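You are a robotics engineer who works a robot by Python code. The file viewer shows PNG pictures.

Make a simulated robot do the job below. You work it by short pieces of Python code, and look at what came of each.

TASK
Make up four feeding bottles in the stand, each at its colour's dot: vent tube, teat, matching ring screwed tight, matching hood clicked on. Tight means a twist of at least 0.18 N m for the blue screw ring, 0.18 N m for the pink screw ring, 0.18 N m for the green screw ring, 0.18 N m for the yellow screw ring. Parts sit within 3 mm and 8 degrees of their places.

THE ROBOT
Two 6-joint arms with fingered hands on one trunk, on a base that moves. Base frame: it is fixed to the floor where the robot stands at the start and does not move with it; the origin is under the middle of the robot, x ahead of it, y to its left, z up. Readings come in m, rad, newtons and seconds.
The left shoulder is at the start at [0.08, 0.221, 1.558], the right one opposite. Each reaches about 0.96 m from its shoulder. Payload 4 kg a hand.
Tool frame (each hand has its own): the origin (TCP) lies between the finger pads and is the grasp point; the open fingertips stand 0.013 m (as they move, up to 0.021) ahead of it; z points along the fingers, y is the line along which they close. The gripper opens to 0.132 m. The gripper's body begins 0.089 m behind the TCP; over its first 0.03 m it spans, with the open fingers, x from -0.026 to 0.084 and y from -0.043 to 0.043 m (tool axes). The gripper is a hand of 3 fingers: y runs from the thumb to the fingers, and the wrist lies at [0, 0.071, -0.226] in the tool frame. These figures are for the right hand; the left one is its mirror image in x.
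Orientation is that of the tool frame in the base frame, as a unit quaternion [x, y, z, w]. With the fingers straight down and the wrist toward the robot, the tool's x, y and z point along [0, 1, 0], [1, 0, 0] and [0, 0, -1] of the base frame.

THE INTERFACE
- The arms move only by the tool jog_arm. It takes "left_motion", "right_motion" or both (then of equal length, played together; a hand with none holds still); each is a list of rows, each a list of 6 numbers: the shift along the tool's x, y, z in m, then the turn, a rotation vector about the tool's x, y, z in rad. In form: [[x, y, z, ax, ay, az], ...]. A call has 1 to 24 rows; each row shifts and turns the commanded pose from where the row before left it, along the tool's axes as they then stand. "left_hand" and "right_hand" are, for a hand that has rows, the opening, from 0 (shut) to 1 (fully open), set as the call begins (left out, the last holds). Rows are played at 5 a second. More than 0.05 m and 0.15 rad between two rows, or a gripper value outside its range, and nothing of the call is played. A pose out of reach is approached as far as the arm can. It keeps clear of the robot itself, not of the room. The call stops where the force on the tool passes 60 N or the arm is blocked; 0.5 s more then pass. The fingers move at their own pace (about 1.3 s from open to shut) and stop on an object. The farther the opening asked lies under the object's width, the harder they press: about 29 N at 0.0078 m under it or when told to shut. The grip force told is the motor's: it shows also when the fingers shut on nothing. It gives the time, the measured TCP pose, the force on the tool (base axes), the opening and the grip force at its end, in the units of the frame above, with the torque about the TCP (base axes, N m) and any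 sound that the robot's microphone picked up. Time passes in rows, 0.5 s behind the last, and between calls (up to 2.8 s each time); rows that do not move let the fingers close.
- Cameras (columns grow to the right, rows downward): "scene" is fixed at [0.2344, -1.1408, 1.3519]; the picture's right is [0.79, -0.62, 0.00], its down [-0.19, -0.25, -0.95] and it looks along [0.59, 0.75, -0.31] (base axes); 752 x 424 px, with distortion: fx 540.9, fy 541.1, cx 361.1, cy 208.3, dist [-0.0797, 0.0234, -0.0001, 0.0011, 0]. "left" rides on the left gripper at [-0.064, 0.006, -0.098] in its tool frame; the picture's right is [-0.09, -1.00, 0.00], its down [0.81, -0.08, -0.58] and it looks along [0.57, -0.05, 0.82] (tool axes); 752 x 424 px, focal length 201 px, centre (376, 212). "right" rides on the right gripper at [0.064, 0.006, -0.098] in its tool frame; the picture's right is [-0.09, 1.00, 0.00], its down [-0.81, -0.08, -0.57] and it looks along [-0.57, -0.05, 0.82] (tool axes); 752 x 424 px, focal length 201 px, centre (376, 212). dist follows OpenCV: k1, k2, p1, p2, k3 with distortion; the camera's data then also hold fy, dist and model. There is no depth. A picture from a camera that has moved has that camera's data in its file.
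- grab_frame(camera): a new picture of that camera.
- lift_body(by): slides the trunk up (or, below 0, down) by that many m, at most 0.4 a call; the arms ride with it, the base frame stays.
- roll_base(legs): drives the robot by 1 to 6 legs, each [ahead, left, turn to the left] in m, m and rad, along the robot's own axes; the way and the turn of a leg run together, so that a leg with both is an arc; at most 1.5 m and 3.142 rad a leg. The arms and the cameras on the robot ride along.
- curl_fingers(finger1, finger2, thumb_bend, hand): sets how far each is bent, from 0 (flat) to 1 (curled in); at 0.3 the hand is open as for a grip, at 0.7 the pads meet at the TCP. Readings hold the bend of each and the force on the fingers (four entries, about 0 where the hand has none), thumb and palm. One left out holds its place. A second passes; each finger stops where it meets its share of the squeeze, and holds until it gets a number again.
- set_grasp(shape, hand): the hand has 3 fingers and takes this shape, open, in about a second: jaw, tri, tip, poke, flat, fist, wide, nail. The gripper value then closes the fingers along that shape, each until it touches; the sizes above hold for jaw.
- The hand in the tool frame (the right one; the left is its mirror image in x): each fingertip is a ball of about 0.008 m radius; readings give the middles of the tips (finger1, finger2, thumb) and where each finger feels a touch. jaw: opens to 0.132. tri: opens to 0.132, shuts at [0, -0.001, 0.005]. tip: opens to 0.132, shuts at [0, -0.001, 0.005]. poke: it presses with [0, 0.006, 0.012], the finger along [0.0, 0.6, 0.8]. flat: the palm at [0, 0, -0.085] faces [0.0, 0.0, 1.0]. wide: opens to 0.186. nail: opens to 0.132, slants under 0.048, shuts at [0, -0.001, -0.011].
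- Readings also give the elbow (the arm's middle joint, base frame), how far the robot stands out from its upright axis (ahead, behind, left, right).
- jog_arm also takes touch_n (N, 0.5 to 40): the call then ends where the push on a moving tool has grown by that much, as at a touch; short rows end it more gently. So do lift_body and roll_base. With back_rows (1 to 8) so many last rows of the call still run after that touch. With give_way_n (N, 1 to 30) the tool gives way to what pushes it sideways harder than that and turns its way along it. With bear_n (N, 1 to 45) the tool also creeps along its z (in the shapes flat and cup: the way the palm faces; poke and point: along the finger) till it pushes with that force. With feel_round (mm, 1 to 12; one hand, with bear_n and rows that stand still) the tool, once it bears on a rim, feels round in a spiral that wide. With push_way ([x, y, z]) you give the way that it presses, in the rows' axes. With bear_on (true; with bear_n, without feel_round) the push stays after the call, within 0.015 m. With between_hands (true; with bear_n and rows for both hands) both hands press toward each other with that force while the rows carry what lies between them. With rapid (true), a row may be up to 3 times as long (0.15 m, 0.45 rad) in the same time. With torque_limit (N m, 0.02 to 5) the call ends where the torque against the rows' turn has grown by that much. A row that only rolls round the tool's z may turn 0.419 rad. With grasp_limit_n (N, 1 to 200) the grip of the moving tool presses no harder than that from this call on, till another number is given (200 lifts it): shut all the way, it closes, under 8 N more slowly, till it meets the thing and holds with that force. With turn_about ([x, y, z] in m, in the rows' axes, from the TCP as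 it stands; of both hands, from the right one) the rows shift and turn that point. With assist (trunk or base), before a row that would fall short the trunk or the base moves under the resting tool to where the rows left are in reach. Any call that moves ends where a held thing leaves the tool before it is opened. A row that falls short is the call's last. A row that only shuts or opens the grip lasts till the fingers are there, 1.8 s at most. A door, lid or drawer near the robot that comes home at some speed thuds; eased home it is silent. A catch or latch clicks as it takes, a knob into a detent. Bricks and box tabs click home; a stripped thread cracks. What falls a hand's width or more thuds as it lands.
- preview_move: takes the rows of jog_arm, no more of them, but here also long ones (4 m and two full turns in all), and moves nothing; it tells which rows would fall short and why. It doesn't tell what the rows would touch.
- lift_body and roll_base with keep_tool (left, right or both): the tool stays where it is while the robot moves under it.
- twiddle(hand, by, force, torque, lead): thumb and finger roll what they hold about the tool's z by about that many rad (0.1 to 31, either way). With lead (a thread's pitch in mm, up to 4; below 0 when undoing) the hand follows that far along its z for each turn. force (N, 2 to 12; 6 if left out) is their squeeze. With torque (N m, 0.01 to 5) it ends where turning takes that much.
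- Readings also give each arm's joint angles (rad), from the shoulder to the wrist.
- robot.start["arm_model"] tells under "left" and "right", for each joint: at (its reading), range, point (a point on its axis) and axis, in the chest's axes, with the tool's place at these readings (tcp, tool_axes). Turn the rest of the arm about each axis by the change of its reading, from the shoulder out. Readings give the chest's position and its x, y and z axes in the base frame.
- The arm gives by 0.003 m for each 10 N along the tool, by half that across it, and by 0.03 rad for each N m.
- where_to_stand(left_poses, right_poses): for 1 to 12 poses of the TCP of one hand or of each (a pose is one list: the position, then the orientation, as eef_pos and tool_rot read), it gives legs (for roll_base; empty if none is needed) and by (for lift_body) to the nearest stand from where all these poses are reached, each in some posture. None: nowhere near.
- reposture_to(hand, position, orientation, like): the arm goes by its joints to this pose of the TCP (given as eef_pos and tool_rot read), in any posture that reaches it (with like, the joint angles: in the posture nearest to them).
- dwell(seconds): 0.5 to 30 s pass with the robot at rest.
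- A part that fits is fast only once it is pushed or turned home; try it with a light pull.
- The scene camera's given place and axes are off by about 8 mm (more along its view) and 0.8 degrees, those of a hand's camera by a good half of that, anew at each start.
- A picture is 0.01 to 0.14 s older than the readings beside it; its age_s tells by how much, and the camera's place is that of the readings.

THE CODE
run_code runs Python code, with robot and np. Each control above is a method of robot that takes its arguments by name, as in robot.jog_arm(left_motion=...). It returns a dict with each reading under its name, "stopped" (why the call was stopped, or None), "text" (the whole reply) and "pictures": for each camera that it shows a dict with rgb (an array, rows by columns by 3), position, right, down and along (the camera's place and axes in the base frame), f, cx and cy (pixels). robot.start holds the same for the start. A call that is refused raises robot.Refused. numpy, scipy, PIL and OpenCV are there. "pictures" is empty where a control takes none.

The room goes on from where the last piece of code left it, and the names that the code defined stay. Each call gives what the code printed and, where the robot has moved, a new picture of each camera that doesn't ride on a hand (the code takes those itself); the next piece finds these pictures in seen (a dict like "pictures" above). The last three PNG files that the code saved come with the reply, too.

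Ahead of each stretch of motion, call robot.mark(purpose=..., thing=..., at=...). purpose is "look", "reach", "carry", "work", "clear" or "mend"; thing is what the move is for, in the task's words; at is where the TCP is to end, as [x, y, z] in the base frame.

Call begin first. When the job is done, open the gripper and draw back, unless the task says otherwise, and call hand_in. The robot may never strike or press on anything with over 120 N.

Request:
begin()

```text
The code runs in /workdir/runs/start0.
time_s: 0.0
left_eef_pos: [0.605, -0.0084, 0.991]
left_tool_rot: [0.707, 0.707, -0.001, 0.0]
left_wrist_force: [0.5, -0.5, 0.5]
left_wrist_torque: [-0.01, -0.02, -0.05]
left_grip_width: 0.1319
left_grip_force: 0.2
left_shape: jaw
left_bend: [0.3, 0.3, 0.3]
left_finger forces: [0.1, 0.0, 0.0, 0.0, 0.1, 0.0]
left_fingertips: [[-0.0115, 0.0749, 0.0046], [0.0122, 0.0732, 0.0043], [-0.0003, -0.075, 0.0039]]
left_joint angles: [-0.368, 0.949, 0.0, 0.276, 0.244, -1.876, 0.363]
left_elbow: [0.3854, 0.1065, 1.3683]
right_eef_pos: [0.6002, -0.221, 0.9417]
right_tool_rot: [0.707, 0.707, -0.001, -0.001]
right_wrist_force: [0.8, 0.6, -0.2]
right_wrist_torque: [-0.02, 0.0, 0.0]
right_grip_width: 0.1319
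right_grip_force: 0.1
right_shape: jaw
right_bend: [0.3, 0.3, 0.3]
right_finger forces: [0.0, 0.0, 0.0, 0.0, 0.0, 0.0]
right_fingertips: [[0.0114, 0.0743, 0.0053], [-0.0116, 0.0749, 0.0047], [0.0003, -0.0749, 0.0039]]
right_joint angles: [0.0, 0.675, 0.0, 0.653, 0.0, -2.025, 0.0]
right_elbow: [0.3443, -0.2195, 1.2873]
trunk travel left (down, up): [-0.811, 0.029]
robot x, y, heading: [-0.0002, 0.002, -0.0]
stands out: [0.741, 0.29, 0.312, 0.294]
chest position: [0.0049, -0.0018, 1.5584]
chest axes: [[1.0, 0.0, -0.0037], [0.0, 1.0, 0.0007], [0.0037, -0.0007, 1.0]]
at 0 s; pictures: scene
```

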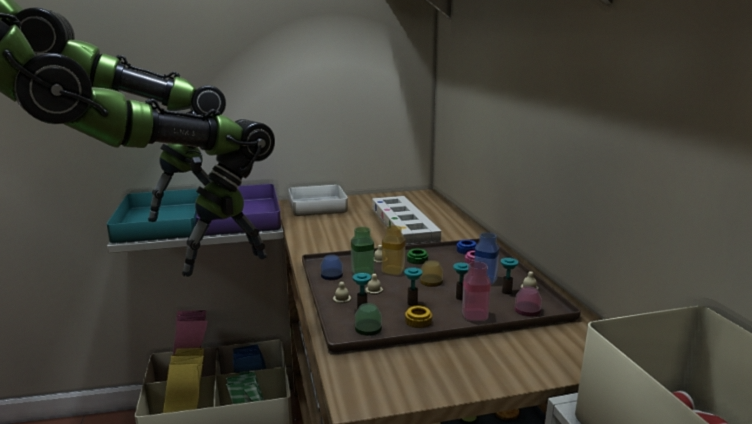

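```python
import numpy as np, cv2
from PIL import Image
print(robot.start.keys())
for k,v in robot.start.items():
    if k not in('pictures','text'): print(k, v)
p=robot.start['pictures']['scene']
print({k:v for k,v in p.items() if k!='rgb'})
im=p['rgb']
Image.fromarray(im[170:370,280:620]).resize((1700,1000),Image.LANCZOS).save('a.png')
l=robot.grab_frame(camera='left'); r=robot.grab_frame(camera='right')
print(l.keys())
for n,x in(('left',l),('right',r)):
    q=x['pictures'][n]
    print({k:v for k,v in q.items() if k!='rgb'})
    Image.fromarray(q['rgb']).resize((1504,848),Image.LANCZOS).save(n+'.png')
```

```text
dict_keys(['stopped', 'text', 'time_s', 'left_eef_pos', 'left_tool_rot', 'left_wrist_force', 'left_wrist_torque', 'left_grip_width', 'left_grip_force', 'left_shape', 'left_bend', 'left_finger forces', 'left_fingertips', 'left_joint angles', 'left_elbow', 'right_eef_pos', 'right_tool_rot', 'right_wrist_force', 'right_wrist_torque', 'right_grip_width', 'right_grip_force', 'right_shape', 'right_bend', 'right_finger forces', 'right_fingertips', 'right_joint angles', 'right_elbow', 'trunk travel left (down, up)', 'robot x, y, heading', 'stands out', 'chest position', 'chest axes', 'pictures', 'arm_model'])
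stopped None
time_s 0.0
left_eef_pos [0.605, -0.0084, 0.991]
left_tool_rot [0.707, 0.707, -0.001, 0.0]
left_wrist_force [0.5, -0.5, 0.5]
left_wrist_torque [-0.01, -0.02, -0.05]
left_grip_width 0.1319
left_grip_force 0.2
left_shape jaw
left_bend [0.3, 0.3, 0.3]
left_finger forces [0.1, 0.0, 0.0, 0.0, 0.1, 0.0]
left_fingertips [[-0.0115, 0.0749, 0.0046], [0.0122, 0.0732, 0.0043], [-0.0003, -0.075, 0.0039]]
left_joint angles [-0.368, 0.949, 0.0, 0.276, 0.244, -1.876, 0.363]
left_elbow [0.3854, 0.1065, 1.3683]
right_eef_pos [0.6002, -0.221, 0.9417]
right_tool_rot [0.707, 0.707, -0.001, -0.001]
right_wrist_force [0.8, 0.6, -0.2]
right_wrist_torque [-0.02, 0.0, 0.0]
right_grip_width 0.1319
right_grip_force 0.1
right_shape jaw
right_bend [0.3, 0.3, 0.3]
right_finger forces [0.0, 0.0, 0.0, 0.0, 0.0, 0.0]
right_fingertips [[0.0114, 0.0743, 0.0053], [-0.0116, 0.0749, 0.0047], [0.0003, -0.0749, 0.0039]]
right_joint angles [0.0, 0.675, 0.0, 0.653, 0.0, -2.025, 0.0]
right_elbow [0.3443, -0.2195, 1.2873]
trunk travel left (down, up) [-0.811, 0.029]
robot x, y, heading [-0.0002, 0.002, -0.0]
stands out [0.741, 0.29, 0.312, 0.294]
chest position [0.0049, -0.0018, 1.5584]
chest axes [[1.0, 0.0, -0.0037], [0.0, 1.0, 0.0007], [0.0037, -0.0007, 1.0]]
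arm_model {'left': {'at': [-0.36879, 0.94894, 0.0, 0.27506, 0.24435, -1.87658, 0.3632], 'range': [[-1.8675, 1.8675], [-1.15192, 2.16421], [0.0, 0.0], [0.03491, 2.56563], [-2.86234, 2.86234], [-2.00713, 2.00713], [-3.00197, 3.00197]], 'point': [[0.0738, 0.222, 0.1039], [0.0742, 0.2219, 0.0003], [0.1598, 0.1889, -0.0649], [0.3798, 0.104, -0.1861], [0.4641, 0.0715, -0.2587], [0.6684, -0.0074, -0.337], [0.6237, -0.0074, -0.3909]], 'axis': [[-0.0037, 0.0007, 1.0], [-0.3604, -0.9328, -0.0007], [0.0, 0.0, 0.0], [-0.3604, -0.9328, -0.0007], [-0.8785, 0.3392, 0.3365], [-0.2738, -0.9346, 0.2272], [0.6379, 0.0003, 0.7701]], 'slides': [False, False, False, False, False, False, False], 'tcp': [0.5991, -0.0075, -0.563], 'tool_axes': [[0.0002, 1.0, -0.0006], [1.0, -0.0002, 0.0064], [0.0064, -0.0006, -1.0]]}, 'right': {'at': [0.0, 0.67597, 0.0, 0.65275, 0.0, -2.02423, 0.0], 'range': [[-1.8675, 1.8675], [-1.15192, 2.16421], [0.0, 0.0], [0.03491, 2.56563], [-2.86234, 2.86234], [-2.00713, 2.00713], [-3.00197, 3.00197]], 'point': [[0.0738, -0.2197, 0.1042], [0.0742, -0.2198, 0.0006], [0.1449, -0.2198, -0.0869], [0.3394, -0.2199, -0.2673], [0.4368, -0.22, -0.33], [0.6628, -0.22, -0.3849], [0.6181, -0.22, -0.4388]], 'axis': [[0.0037, -0.0007, -1.0], [0.0, -1.0, 0.0007], [0.0, 0.0, 0.0], [0.0, -1.0, 0.0007], [0.9717, -0.0001, -0.2362], [0.0, -1.0, 0.0007], [-0.638, -0.0006, -0.77]], 'slides': [False, False, False, False, False, False, False], 'tcp': [0.5935, -0.2202, -0.611], 'tool_axes': [[0.0, 1.0, -0.0008], [1.0, 0.0, 0.0062], [0.0062, -0.0008, -1.0]]}}
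{'position': array([ 0.2344, -1.1408,  1.3519]), 'right': array([ 0.7873, -0.6166,  0.    ]), 'down': array([-0.193 , -0.2464, -0.9498]), 'along': array([ 0.5856,  0.7477, -0.3129]), 'f': 540.9, 'cx': 361.1, 'cy': 208.3, 'fy': 541.1, 'dist': array([-0.0797,  0.0234, -0.0001,  0.0011,  0.    ]), 'model': 'radial', 'age_s': 0.022}
dict_keys(['stopped', 'text', 'taken', 'pictures'])
{'position': array([ 0.6127, -0.0738,  1.0895]), 'right': array([-9.958e-01, -9.160e-02,  7.000e-04]), 'down': array([-0.0745,  0.814 ,  0.5761]), 'along': array([-0.0533,  0.5737, -0.8174]), 'f': 200.9, 'cx': 376.0, 'cy': 212.0, 'age_s': 0.016}
{'position': array([ 0.607 , -0.1578,  1.0417]), 'right': array([ 9.957e-01, -9.270e-02, -6.000e-04]), 'down': array([-0.0755, -0.815 ,  0.5746]), 'along': array([-0.0537, -0.572 , -0.8185]), 'f': 200.9, 'cx': 376.0, 'cy': 212.0, 'age_s': 0.045}
at 0 s; pictures: a.png, left.png, right.png
```

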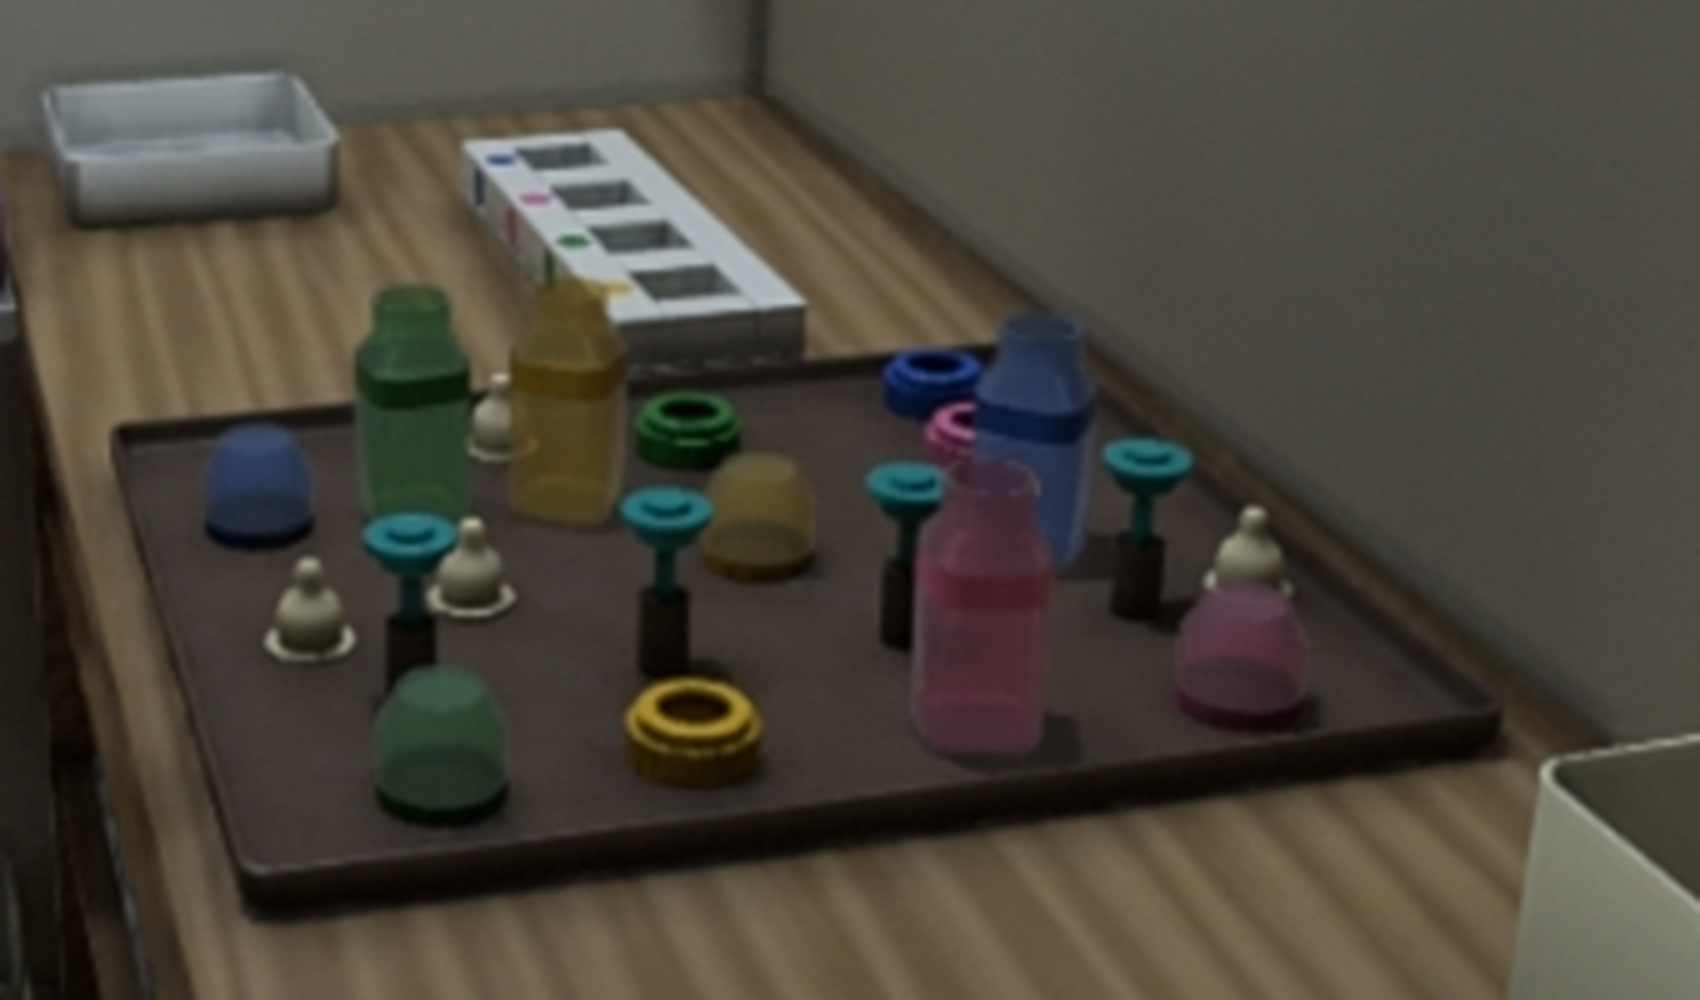

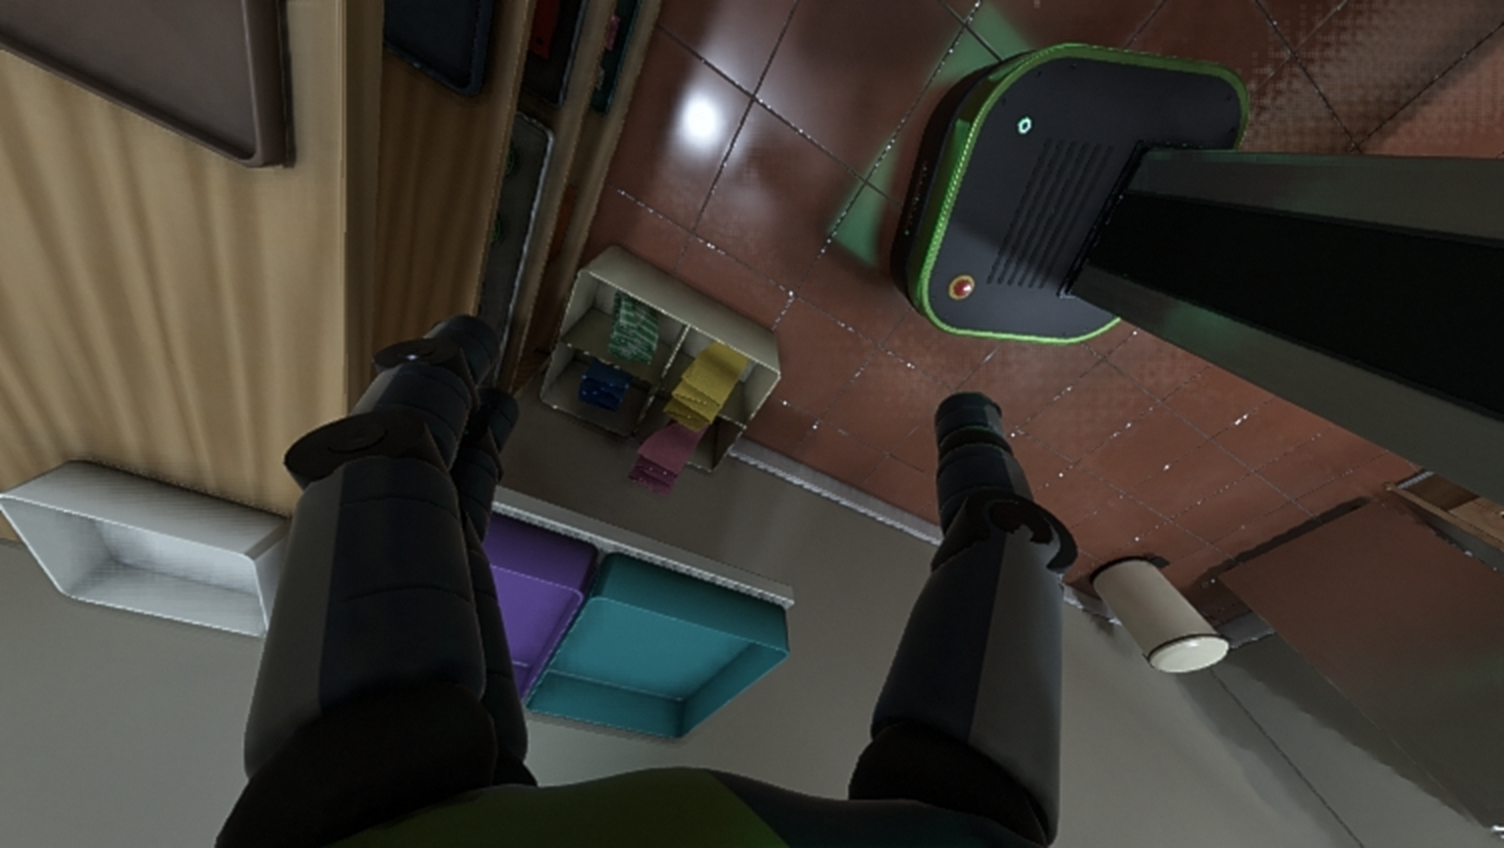

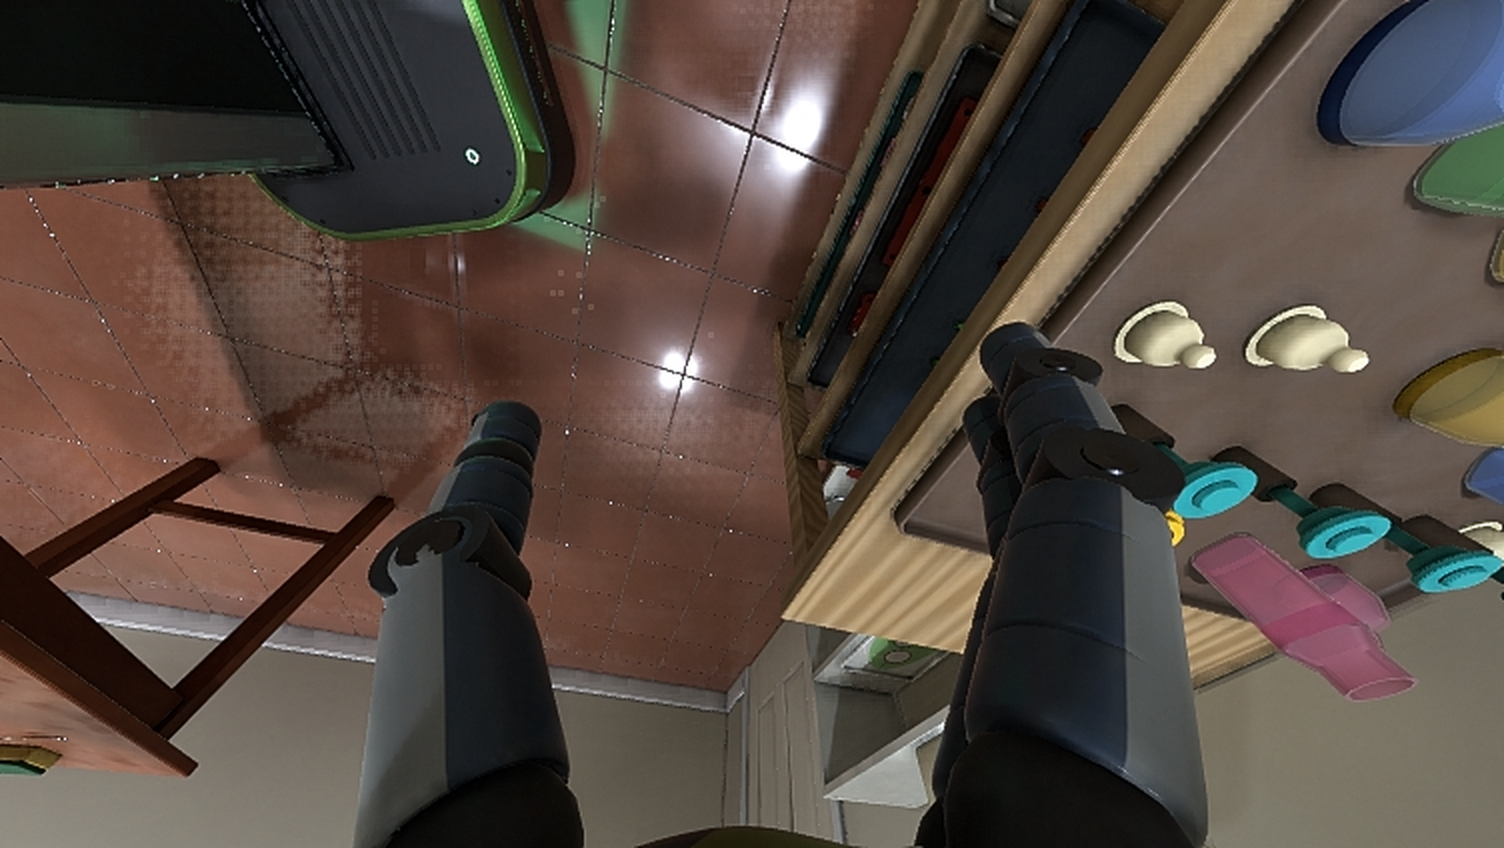

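```python
from scipy.spatial.transform import Rotation as Rot
from scipy.optimize import least_squares
import pickle, os
def cam(p):
    c={k:(np.array(v,float) if k in('position','right','down','along','dist') else v) for k,v in p.items()}
    R=np.stack([c['right'],c['down'],c['along']],1)
    u,s,vt=np.linalg.svd(R); c['R']=u@vt
    c.setdefault('fy',c['f']); c.setdefault('dist',np.zeros(5))
    return c
def Kof(c): return np.array([[c['f'],0,c['cx']],[0,c['fy'],c['cy']],[0,0,1.]])
def proj(c,P):
    P=np.atleast_2d(np.array(P,float)); X=(P-c['position'])@c['R']
    x=X[:,0]/X[:,2]; y=X[:,1]/X[:,2]; k1,k2,p1,p2,k3=c['dist']; r2=x*x+y*y
    d=1+k1*r2+k2*r2**2+k3*r2**3
    xd=x*d+2*p1*x*y+p2*(r2+2*x*x); yd=y*d+p1*(r2+2*y*y)+2*p2*x*y
    return np.stack([c['f']*xd+c['cx'],c['fy']*yd+c['cy']],1)
def ray(c,uv):
    n=cv2.undistortPoints(np.array(uv,float).reshape(-1,1,2),Kof(c),c['dist']).reshape(-1,2)
    d=np.c_[n,np.ones(len(n))]@c['R'].T
    d/=np.linalg.norm(d,axis=1)[:,None]
    return d
def onz(c,uv,z):
    d=ray(c,uv); t=(z-c['position'][2])/d[:,2]
    return (c['position']+d*t[:,None]).squeeze()
def tri(obs):
    A=np.zeros((3,3));b=np.zeros(3)
    for c,uv in obs:
        d=ray(c,uv)[0]; M=np.eye(3)-np.outer(d,d); A+=M; b+=M@c['position']
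    P=np.linalg.solve(A,b)
    return P,[np.round(proj(c,P)[0]-uv,1) for c,uv in obs]
def shot(n,k=1):
    ims=[]
    for i in range(k):
        q=robot.grab_frame(camera=n)['pictures'][n]; ims.append(q['rgb'].astype(np.float32))
    c=cam(q); c['rgb']=np.mean(ims,0); return c
def crop(c,x0,y0,x1,y1,s,name,gain=1.0,gamma=1.0,grid=0,pts=None):
    im=np.asarray(c['rgb'],np.float32)
    M=np.array([[s,0,-x0*s],[0,s,-y0*s]],float)   # output px = (u-x0)*s
    o=cv2.warpAffine(im,M,(int((x1-x0)*s),int((y1-y0)*s)),flags=cv2.INTER_CUBIC)
    o=(np.clip(o*gain/255,0,1)**gamma*255).astype(np.uint8).copy()
    if grid:
        for u in range(int(np.ceil(x0/grid)*grid),int(x1),grid):
            cv2.line(o,(int((u-x0)*s),0),(int((u-x0)*s),12),(255,255,0),1); cv2.putText(o,str(u),(int((u-x0)*s)+2,24),0,0.45,(255,255,0),1)
        for v in range(int(np.ceil(y0/grid)*grid),int(y1),grid):
            cv2.line(o,(0,int((v-y0)*s)),(12,int((v-y0)*s)),(255,255,0),1); cv2.putText(o,str(v),(14,int((v-y0)*s)+4),0,0.45,(255,255,0),1)
    if pts is not None:
        for u,v in pts:
            if np.isfinite(u) and abs(u)<5000 and abs(v)<5000: cv2.circle(o,(int(round((u-x0)*s)),int(round((v-y0)*s))),1,(255,0,0),-1)
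    if name: Image.fromarray(o).save(name)
    return o
S0=shot('scene',12); R0=shot('right',4); L0=shot('left',4)
crop(S0,295,215,455,355,10,'a.png',1.5,0.9)
crop(S0,435,215,595,355,10,'b.png',1.5,0.9)
crop(S0,350,180,470,260,12,'c.png',1.2,1)
```

```text
at 0 s; pictures: a.png, b.png, c.png
```

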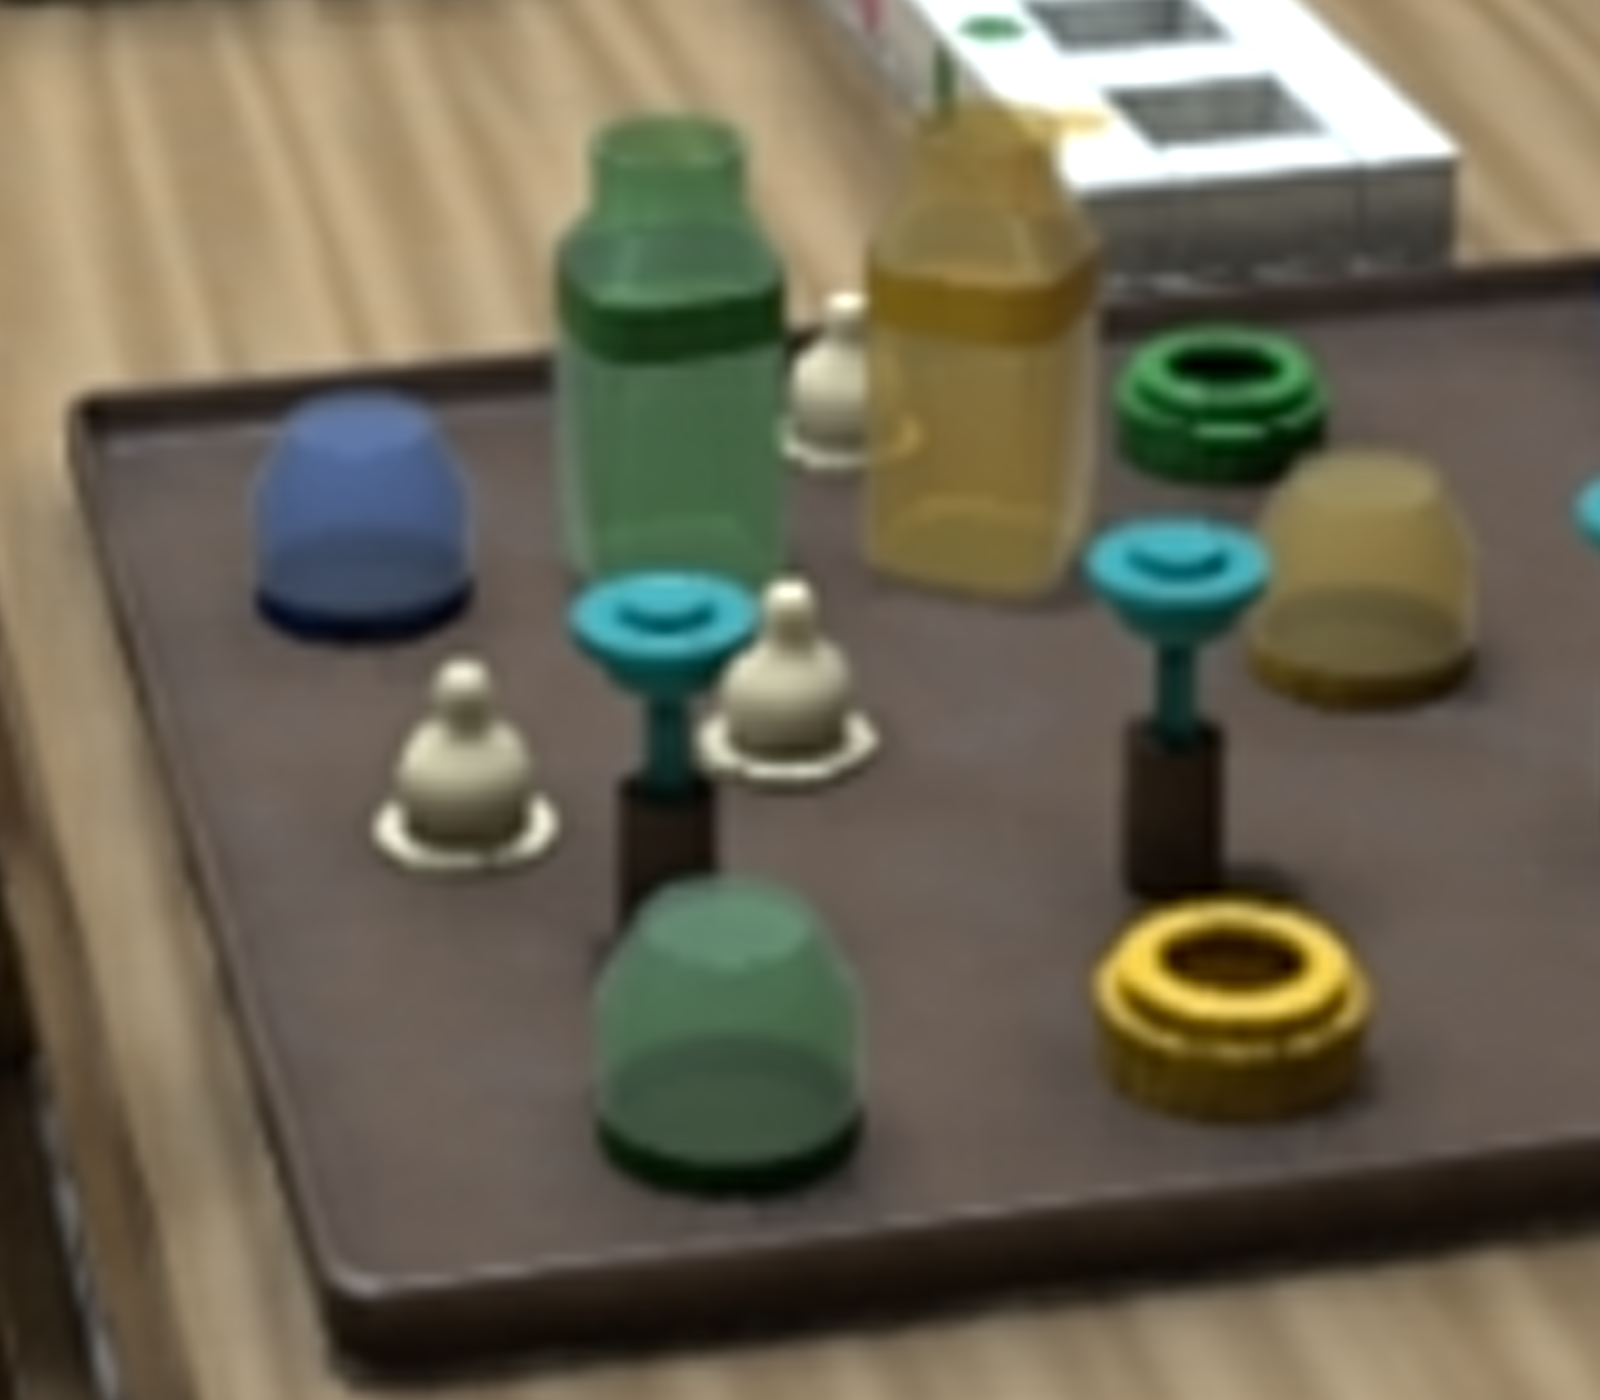

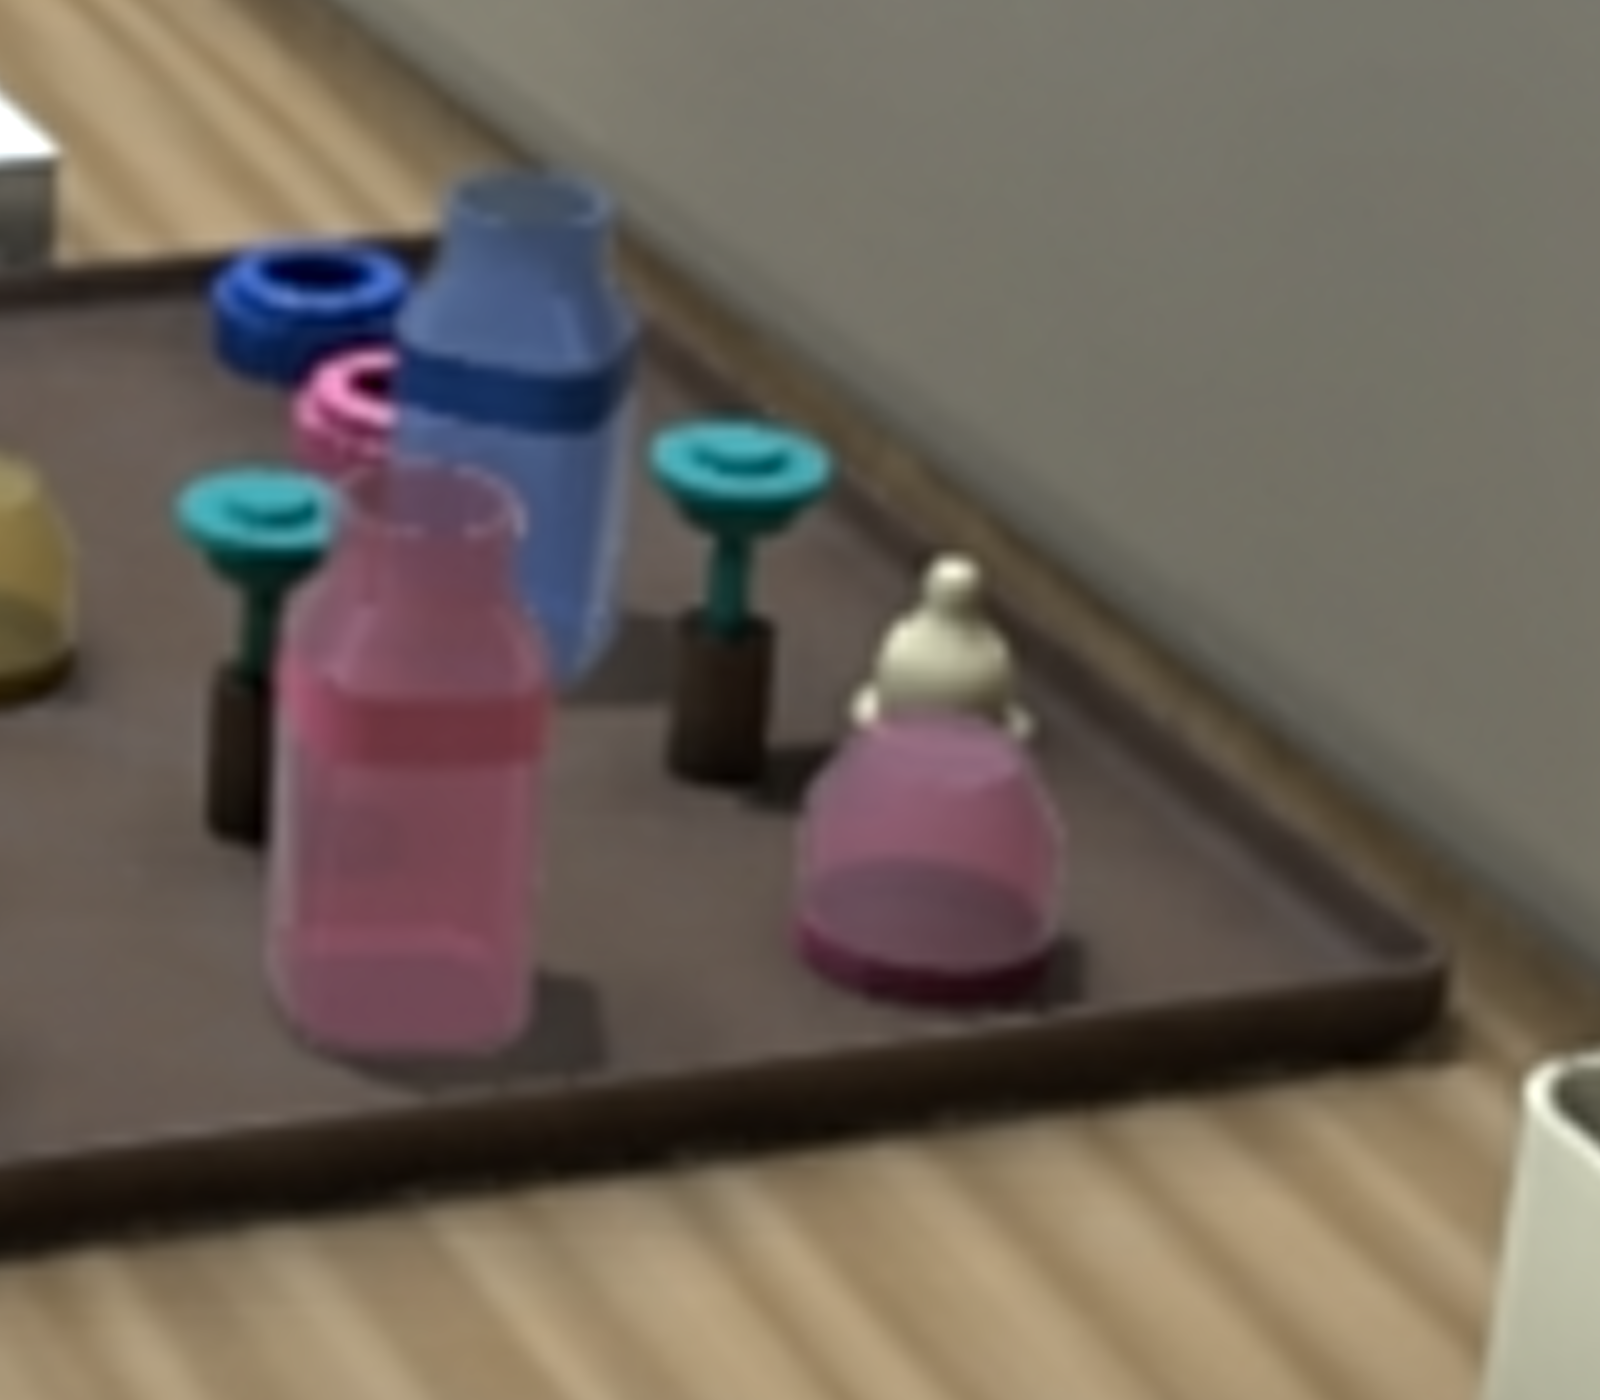

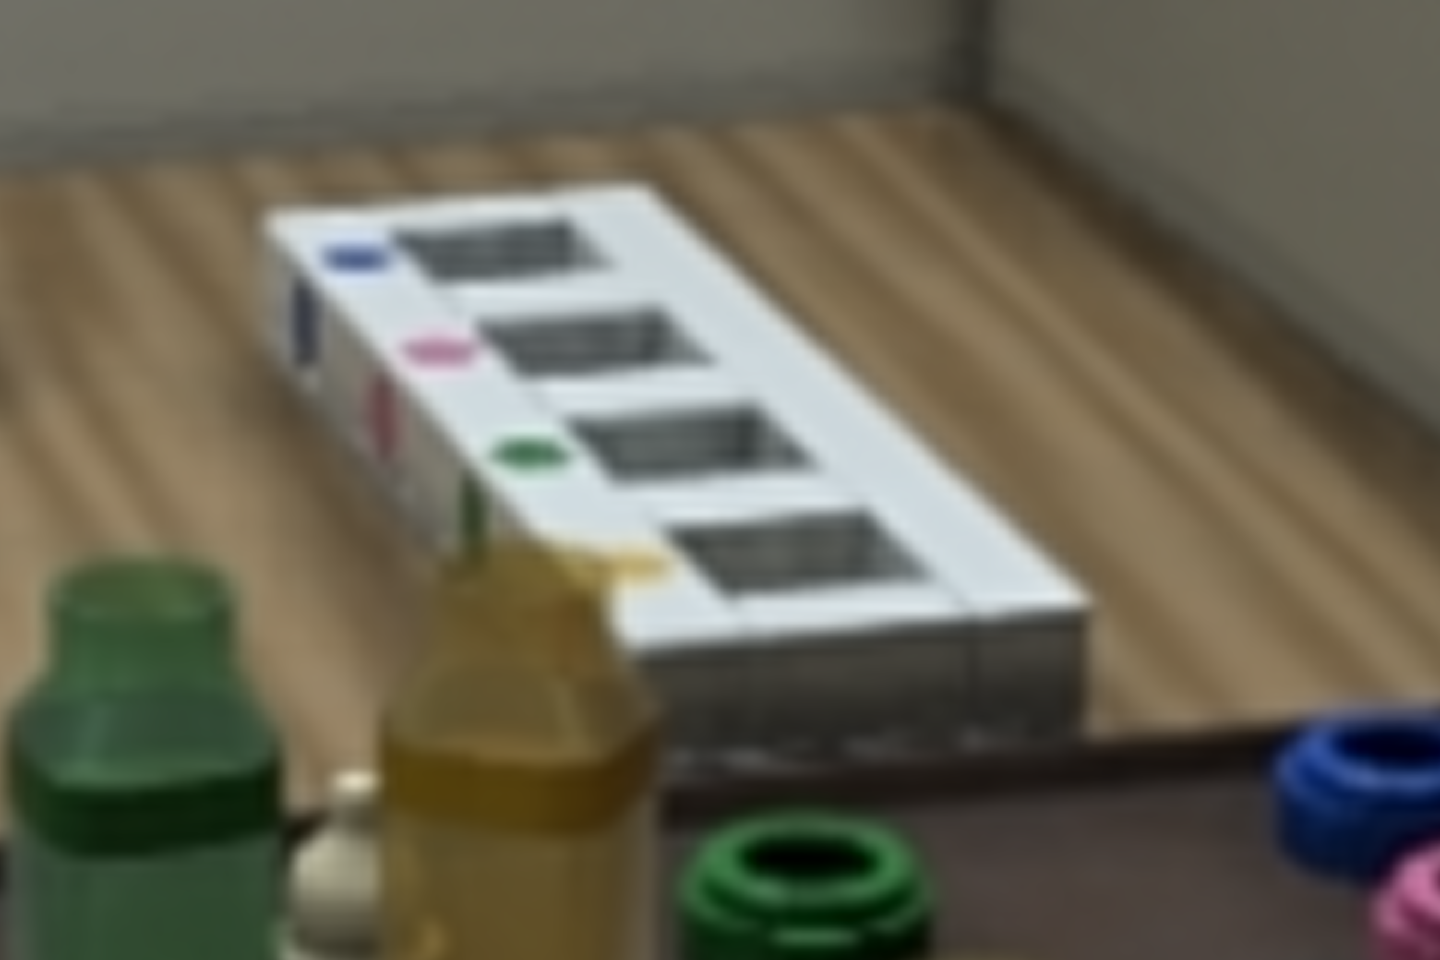

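```python
A=lambda x,y:(295+x/10,215+y/10)
B=lambda x,y:(435+x/10,215+y/10)
C=lambda x,y:(350+x/12,180+y/12)
H=lambda x,y:(x/2-0.25,y/2-0.25)
for n,a,b in [('teat1 tip',A(462,685),H(1199,356)),('teat2 tip',A(789,603),H(1351,359)),('vent2',A(1178,553),H(1347,537)),('vent1',A(665,608),H(1220,491)),('vent3',B(268,503),H(1461,572)),
   ('pink mouth',B(430,498),H(1381,688)),('tray corner',A(350,1290),H(897,517))]:
    print(n,*tri([(S0,a),(R0,b)]))
print('traycorner2',*tri([(S0,A(82,405)),(L0,H(272,160))]))
crop(R0,520,0,752,370,4,'a.png',1.1,1)
crop(S0,0,0,752,424,2,'b.png',1.5,0.8)
```

```text
teat1 tip [ 0.85252342 -0.28106613  0.83142211] [array([-0.2,  0.3]), array([0.9, 0.2])]
teat2 tip [ 0.93736194 -0.29032611  0.8313721 ] [array([ 0.2, -0.4]), array([-1.4, -0.2])]
vent2 [ 0.95776847 -0.39336359  0.87536546] [array([ 0.2, -0.5]), array([-1.4, -0.5])]
vent1 [ 0.85852063 -0.34584547  0.87385873] [array([ 0.2, -0.4]), array([-1.1, -0.4])]
vent3 [ 1.05974717 -0.43831445  0.87511343] [array([ 0.2, -0.9]), array([-2.6, -1. ])]
pink mouth [ 1.0196256  -0.51383146  0.91409905] [array([ 0.2, -1. ]), array([-2.3, -1.3])]
tray corner [ 0.71111064 -0.43298757  0.80740293] [array([-2.4,  2.1]), array([3.4, 1.6])]
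traycorner2 [ 0.90583526 -0.03800721  0.79856892] [array([-0.8,  1.1]), array([-4.3, -0.4])]
at 0 s; pictures: a.png, b.png
```

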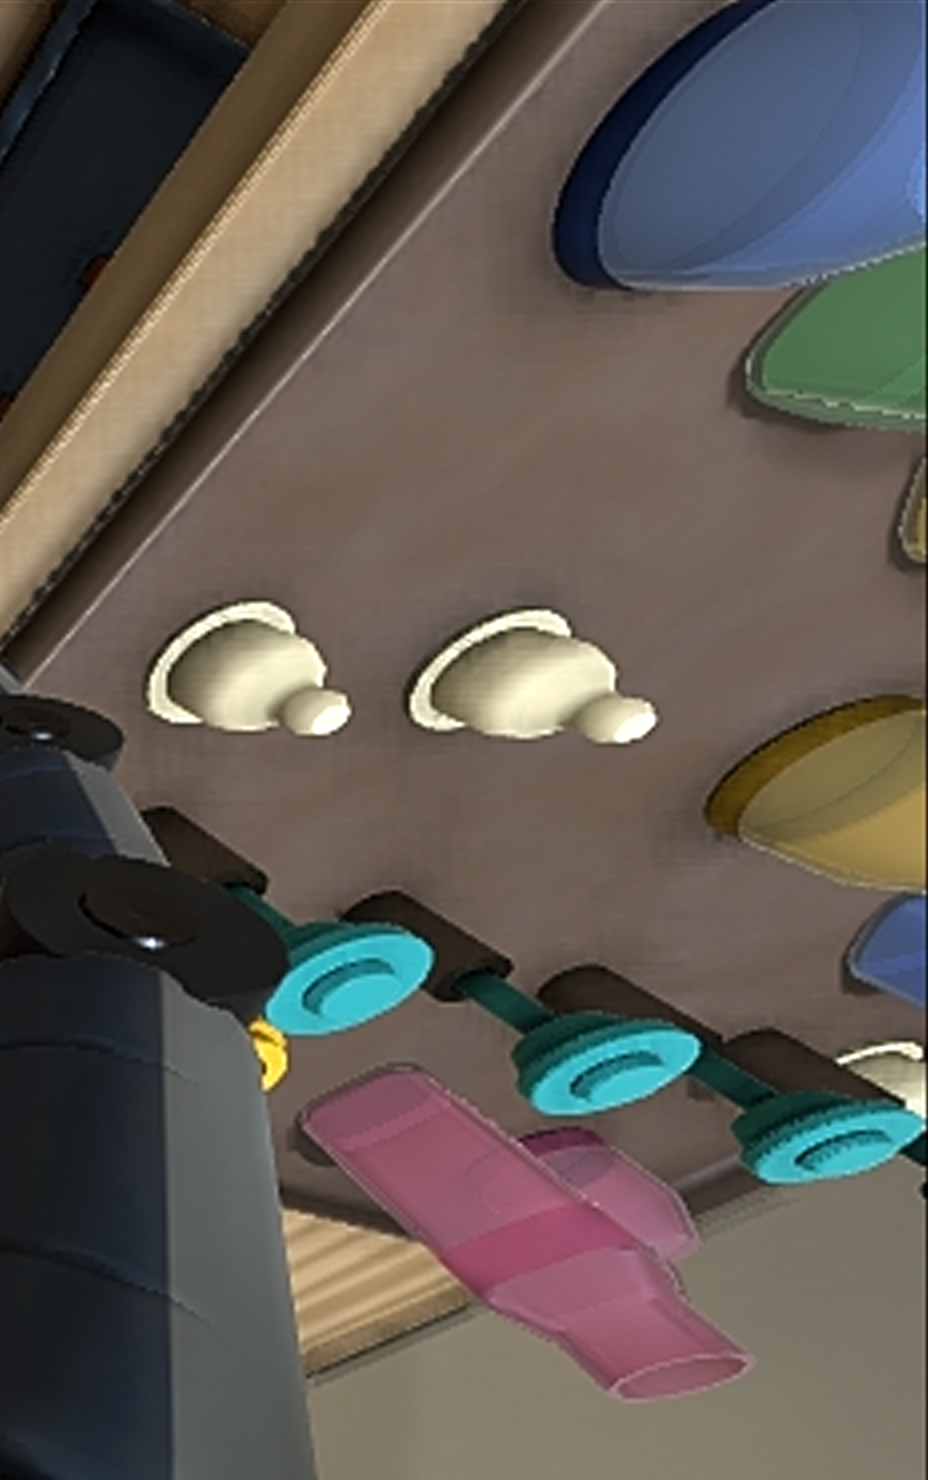

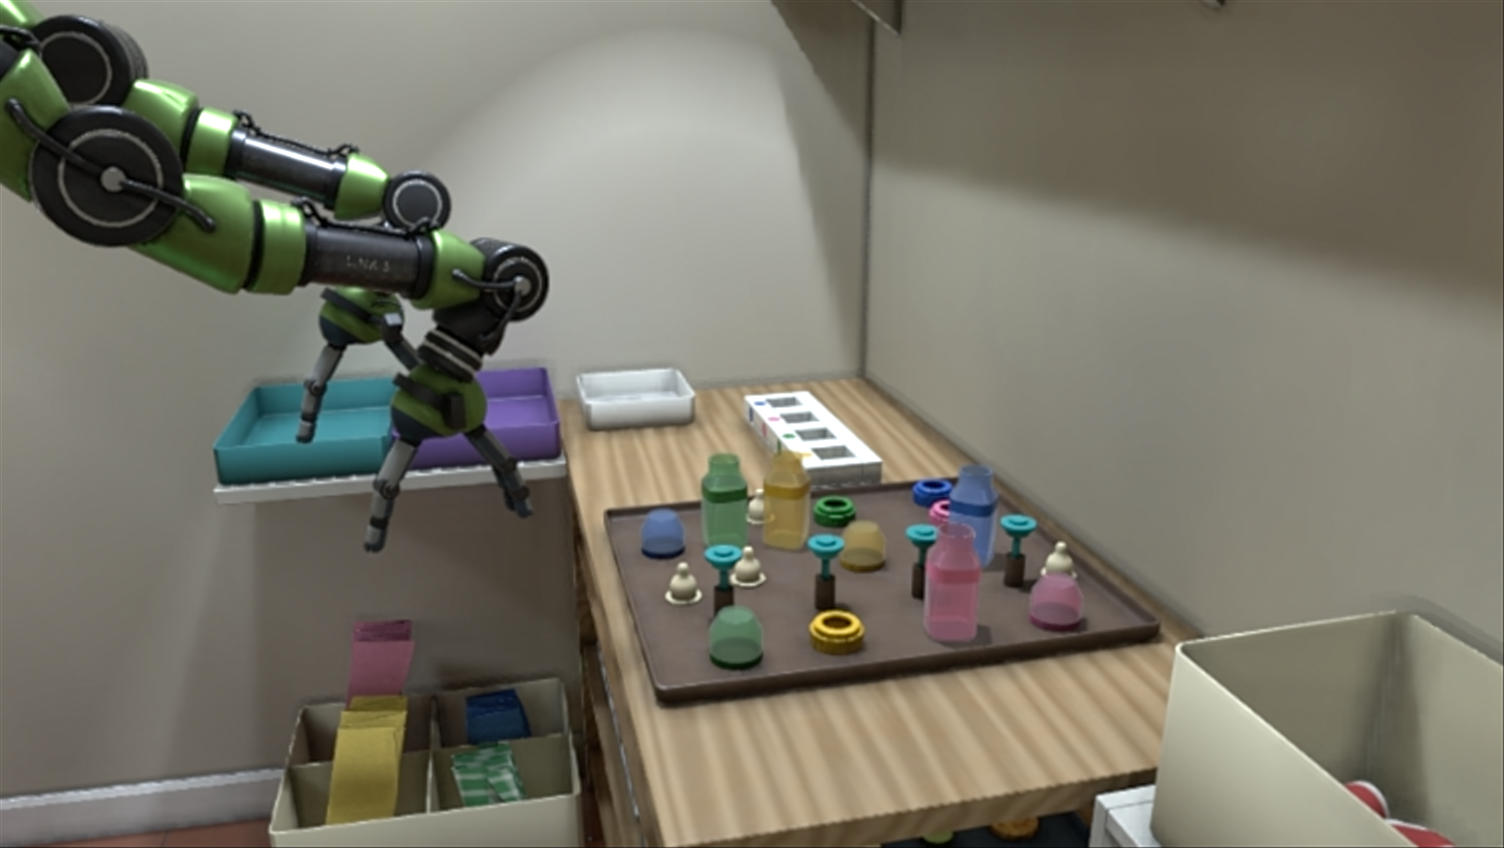

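```python
np.set_printoptions(precision=4,suppress=True)
zt=0.79
S=lambda x,y:(x/2,y/2)
tb={'near-left':S(668,846),'far-left':S(562,402),'far-right':S(863,379),'nearright':S(1215,645),'neared':S(1150,768)}
for k,v in tb.items(): print(k,onz(S0,v,zt))
e=onz(S0,tb['far-left'],zt)-onz(S0,tb['near-left'],zt); th=np.arctan2(e[1],e[0])-np.pi/2; print(np.degrees(th))
e=onz(S0,A(82,405),.805)-onz(S0,A(350,1290),.805);print(np.degrees(np.arctan2(e[1],e[0])-np.pi/2))
e=onz(S0,B(1440,950),.805)-onz(S0,A(350,1290),.805);print(np.degrees(np.arctan2(e[1],e[0])))
def T(P,th=th):
    P=np.array(P); c,s=np.cos(th),np.sin(th); return np.array([c*P[0]+s*P[1],-s*P[0]+c*P[1],P[2]])
for k,v in tb.items(): print(k,T(onz(S0,v,zt)))
items={'hood_blue':(A(363,585),.797),'hood_green':(A(730,1115),.797),'hood_yellow':(A(1360,650),.797),'hood_pink':(B(925,935),.797),
'teat1':(A(465,828),.797),'teat2':(A(788,742),.797),'teat3':(A(850,435),.797),'teat4':(B(940,718),.797),
'ring_yellow':(A(1236,958),.82),'ring_green':(A(1222,364),.82),'ring_blue':(B(320,270),.82),'ring_pink':(B(408,382),.82),
'vent1':(A(665,608),.875),'vent2':(A(1178,553),.875),'vent3':(B(268,503),.875),'vent4':(B(742,455),.875),
'b_green':(A(668,145),.914),'b_yellow':(A(990,133),.914),'b_blue':(B(530,200),.914),'b_pink':(B(430,498),.914),
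's_blue':(C(497,248),.825),'s_pink':(C(593,340),.825),'s_green':(C(690,440),.825),'s_yellow':(C(798,552),.825),
'st_fl':(C(265,213),.825),'st_fr':(C(648,186),.825),'st_nr':(C(1090,603),.825),'st_nr_b':(C(1085,740),.79)}
rough={}
for k,(uv,z) in items.items():
    P=onz(S0,uv,z); rough[k]=P; print(k,P,T(P))
# side things
print('teal tray corner',*tri([(S0,S(218,447)),(L0,H(787,648))]))
print('shelf corner',*tri([(S0,S(216,490)),(L0,H(793,595))]))
print('box corner',*tri([(S0,S(273,828)),(L0,H(778,372))]))
print('white',*tri([(S0,S(692,393)),(L0,H(2,497))]))
```

```text
near-left [ 0.613  -0.5906  0.79  ]
far-left [1.117  0.4368 0.79  ]
far-right [1.6294 0.2162 0.79  ]
nearright [ 1.2223 -0.6966  0.79  ]
neared [ 0.9857 -0.7666  0.79  ]
-26.131309148621252
-25.632774953257858
-24.483279225456005
near-left [ 0.8104 -0.2603  0.79  ]
far-left [0.8104 0.8841 0.79  ]
far-right [1.3676 0.9117 0.79  ]
nearright [ 1.4041 -0.0871  0.79  ]
neared [ 1.2226 -0.2541  0.79  ]
hood_blue [ 0.9078 -0.1648  0.797 ] [0.8876 0.2519 0.797 ]
hood_green [ 0.8235 -0.4106  0.797 ] [ 0.9202 -0.006   0.797 ]
hood_yellow [ 1.0709 -0.3382  0.797 ] [1.1104 0.1681 0.797 ]
hood_pink [ 1.1325 -0.5635  0.797 ] [ 1.265  -0.0071  0.797 ]
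teat1 [ 0.8537 -0.2805  0.797 ] [0.89   0.1241 0.797 ]
teat2 [ 0.9356 -0.2919  0.797 ] [0.9685 0.15   0.797 ]
teat3 [ 1.0578 -0.1679  0.797 ] [1.0236 0.3152 0.797 ]
teat4 [ 1.2213 -0.5039  0.797 ] [1.3184 0.0855 0.797 ]
ring_yellow [ 0.9165 -0.4562  0.82  ] [ 1.0238 -0.0059  0.82  ]
ring_green [ 1.1266 -0.232   0.82  ] [1.1136 0.2879 0.82  ]
ring_blue [ 1.2747 -0.2674  0.82  ] [1.2622 0.3214 0.82  ]
ring_pink [ 1.2344 -0.3322  0.82  ] [1.2545 0.2454 0.82  ]
vent1 [ 0.8555 -0.349   0.875 ] [0.9218 0.0634 0.875 ]
vent2 [ 0.9564 -0.3943  0.875 ] [1.0323 0.0672 0.875 ]
vent3 [ 1.0562 -0.4409  0.875 ] [1.1424 0.0693 0.875 ]
vent4 [ 1.1569 -0.4886  0.875 ] [1.2539 0.0708 0.875 ]
b_green [ 0.9586 -0.2188  0.914 ] [0.957  0.2258 0.914 ]
b_yellow [ 1.0225 -0.2587  0.914 ] [1.0319 0.218  0.914 ]
b_blue [ 1.1606 -0.4228  0.914 ] [1.2282 0.1316 0.914 ]
b_pink [ 1.0159 -0.5165  0.914 ] [ 1.1395 -0.0163  0.914 ]
s_blue [1.3469 0.1198 0.825 ] [1.1565 0.7008 0.825 ]
s_pink [1.3141 0.0443 0.825 ] [1.1602 0.6186 0.825 ]
s_green [ 1.28   -0.0295  0.825 ] [1.1622 0.5372 0.825 ]
s_yellow [ 1.2452 -0.1048  0.825 ] [1.164  0.4544 0.825 ]
st_fl [1.3178 0.1835 0.825 ] [1.1022 0.7451 0.825 ]
st_fr [1.4183 0.1374 0.825 ] [1.2128 0.748  0.825 ]
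st_nr [ 1.2746 -0.1715  0.825 ] [1.2198 0.4074 0.825 ]
st_nr_b [ 1.2767 -0.1701  0.79  ] [1.2211 0.4096 0.79  ]
teal tray corner [0.5346 0.3812 0.859 ] [array([-1.8, -2.5]), array([-1.4, -3.9])]
shelf corner [0.5229 0.3818 0.7957] [array([-1.8, -1.8]), array([-1.4, -2.6])]
box corner [0.5161 0.367  0.2295] [array([-2.3, -0.3]), array([-1.2, -0.8])]
white [1.2584 0.2473 0.8286] [array([ 0.2, -1. ]), array([ 3.1, -1.4])]
at 0 s; pictures: none, as the robot has not moved
```

```python
th=np.radians(-25.5)
def T(P):
    P=np.array(P,float); c,s=np.cos(th),np.sin(th); return np.stack([c*P[...,0]+s*P[...,1],-s*P[...,0]+c*P[...,1],P[...,2]],-1)
def W(P):
    P=np.array(P,float); c,s=np.cos(th),np.sin(th); return np.stack([c*P[...,0]-s*P[...,1],s*P[...,0]+c*P[...,1],P[...,2]],-1)
P,e=tri([(L0,H(1024,125)),(R0,H(473,156))]); print(P,e)
zb=P[2]
for uv in [(1100,45),(1060,44),(1020,60),(980,90),(955,125),(935,200),(912,280),(925,320),(970,337),(1080,342),(1240,80),(1248,110)]: print(uv,onz(L0,H(*uv),zb))
for uv in [(895,240),(925,120)]: print('bump',onz(L0,H(*uv),0.08))
for uv in [(480,0),(520,150),(520,200),(480,230),(350,238),(300,220),(255,180)]: print(uv,onz(R0,H(*uv),zb))
for uv in [(530,0),(575,150)]: print('bump',onz(R0,H(*uv),0.08))
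# floor box
for uv in [(778,372),(776,330),(612,247),(580,270)]: print('box',T(onz(L0,H(*uv),0.23)))
for uv in [(793,595),(497,490)]: print('shelf',T(onz(L0,H(*uv),0.795)))
print('table edge',T(onz(L0,H(345,100),0.79)),T(onz(L0,H(345,400),0.79)),T(onz(R0,H(783,617),0.79)),T(onz(R0,H(1260,0),0.79)))
print('chair',T(onz(R0,H(390,503),0.0)),T(onz(R0,H(212,463),0.0)))
crop(L0,240,0,752,260,3,'a.png',1.8,0.8)
crop(R0,0,0,600,424,2.5,'b.png',1.5,0.8)
```

```text
[ 0.1926 -0.1342  0.3176] [array([ 1.7, -0.4]), array([ 1.3, -0.7])]
(1100, 45) [ 0.1339 -0.2294  0.3176]
(1060, 44) [ 0.1907 -0.2252  0.3176]
(1020, 60) [ 0.2389 -0.2039  0.3176]
(980, 90) [ 0.2822 -0.1666  0.3176]
(955, 125) [ 0.3033 -0.1229  0.3176]
(935, 200) [ 0.2982 -0.0215  0.3176]
(912, 280) [0.2948 0.1105 0.3176]
(925, 320) [0.2443 0.1837 0.3176]
(970, 337) [0.1408 0.2102 0.3176]
(1080, 342) [-0.0887  0.2001  0.3176]
(1240, 80) [-0.0927 -0.2124  0.3176]
(1248, 110) [-0.1321 -0.1812  0.3176]
bump [0.2653 0.0824 0.08  ]
bump [ 0.271  -0.1403  0.08  ]
(480, 0) [0.2771 0.021  0.3176]
(520, 150) [ 0.2611 -0.1348  0.3176]
(520, 200) [ 0.2334 -0.1979  0.3176]
(480, 230) [ 0.1496 -0.2335  0.3176]
(350, 238) [-0.0714 -0.2252  0.3176]
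(300, 220) [-0.1343 -0.1923  0.3176]
(255, 180) [-0.1625 -0.1338  0.3176]
bump [0.2525 0.0718 0.08  ]
bump [ 0.2559 -0.1374  0.08  ]
box [0.3007 0.554  0.23  ]
box [0.3619 0.4675 0.23  ]
box [0.737  0.4884 0.23  ]
box [0.7787 0.5645 0.23  ]
shelf [0.2974 0.5783 0.795 ]
shelf [0.6594 0.5774 0.795 ]
table edge [0.798  0.3012 0.79  ] [0.7961 0.5379 0.79  ] [ 0.8032 -0.2894  0.79  ] [0.8072 0.2438 0.79  ]
chair [-0.2607 -1.3584  0.    ] [-0.8017 -1.3524  0.    ]
at 0 s; pictures: a.png, b.png
```

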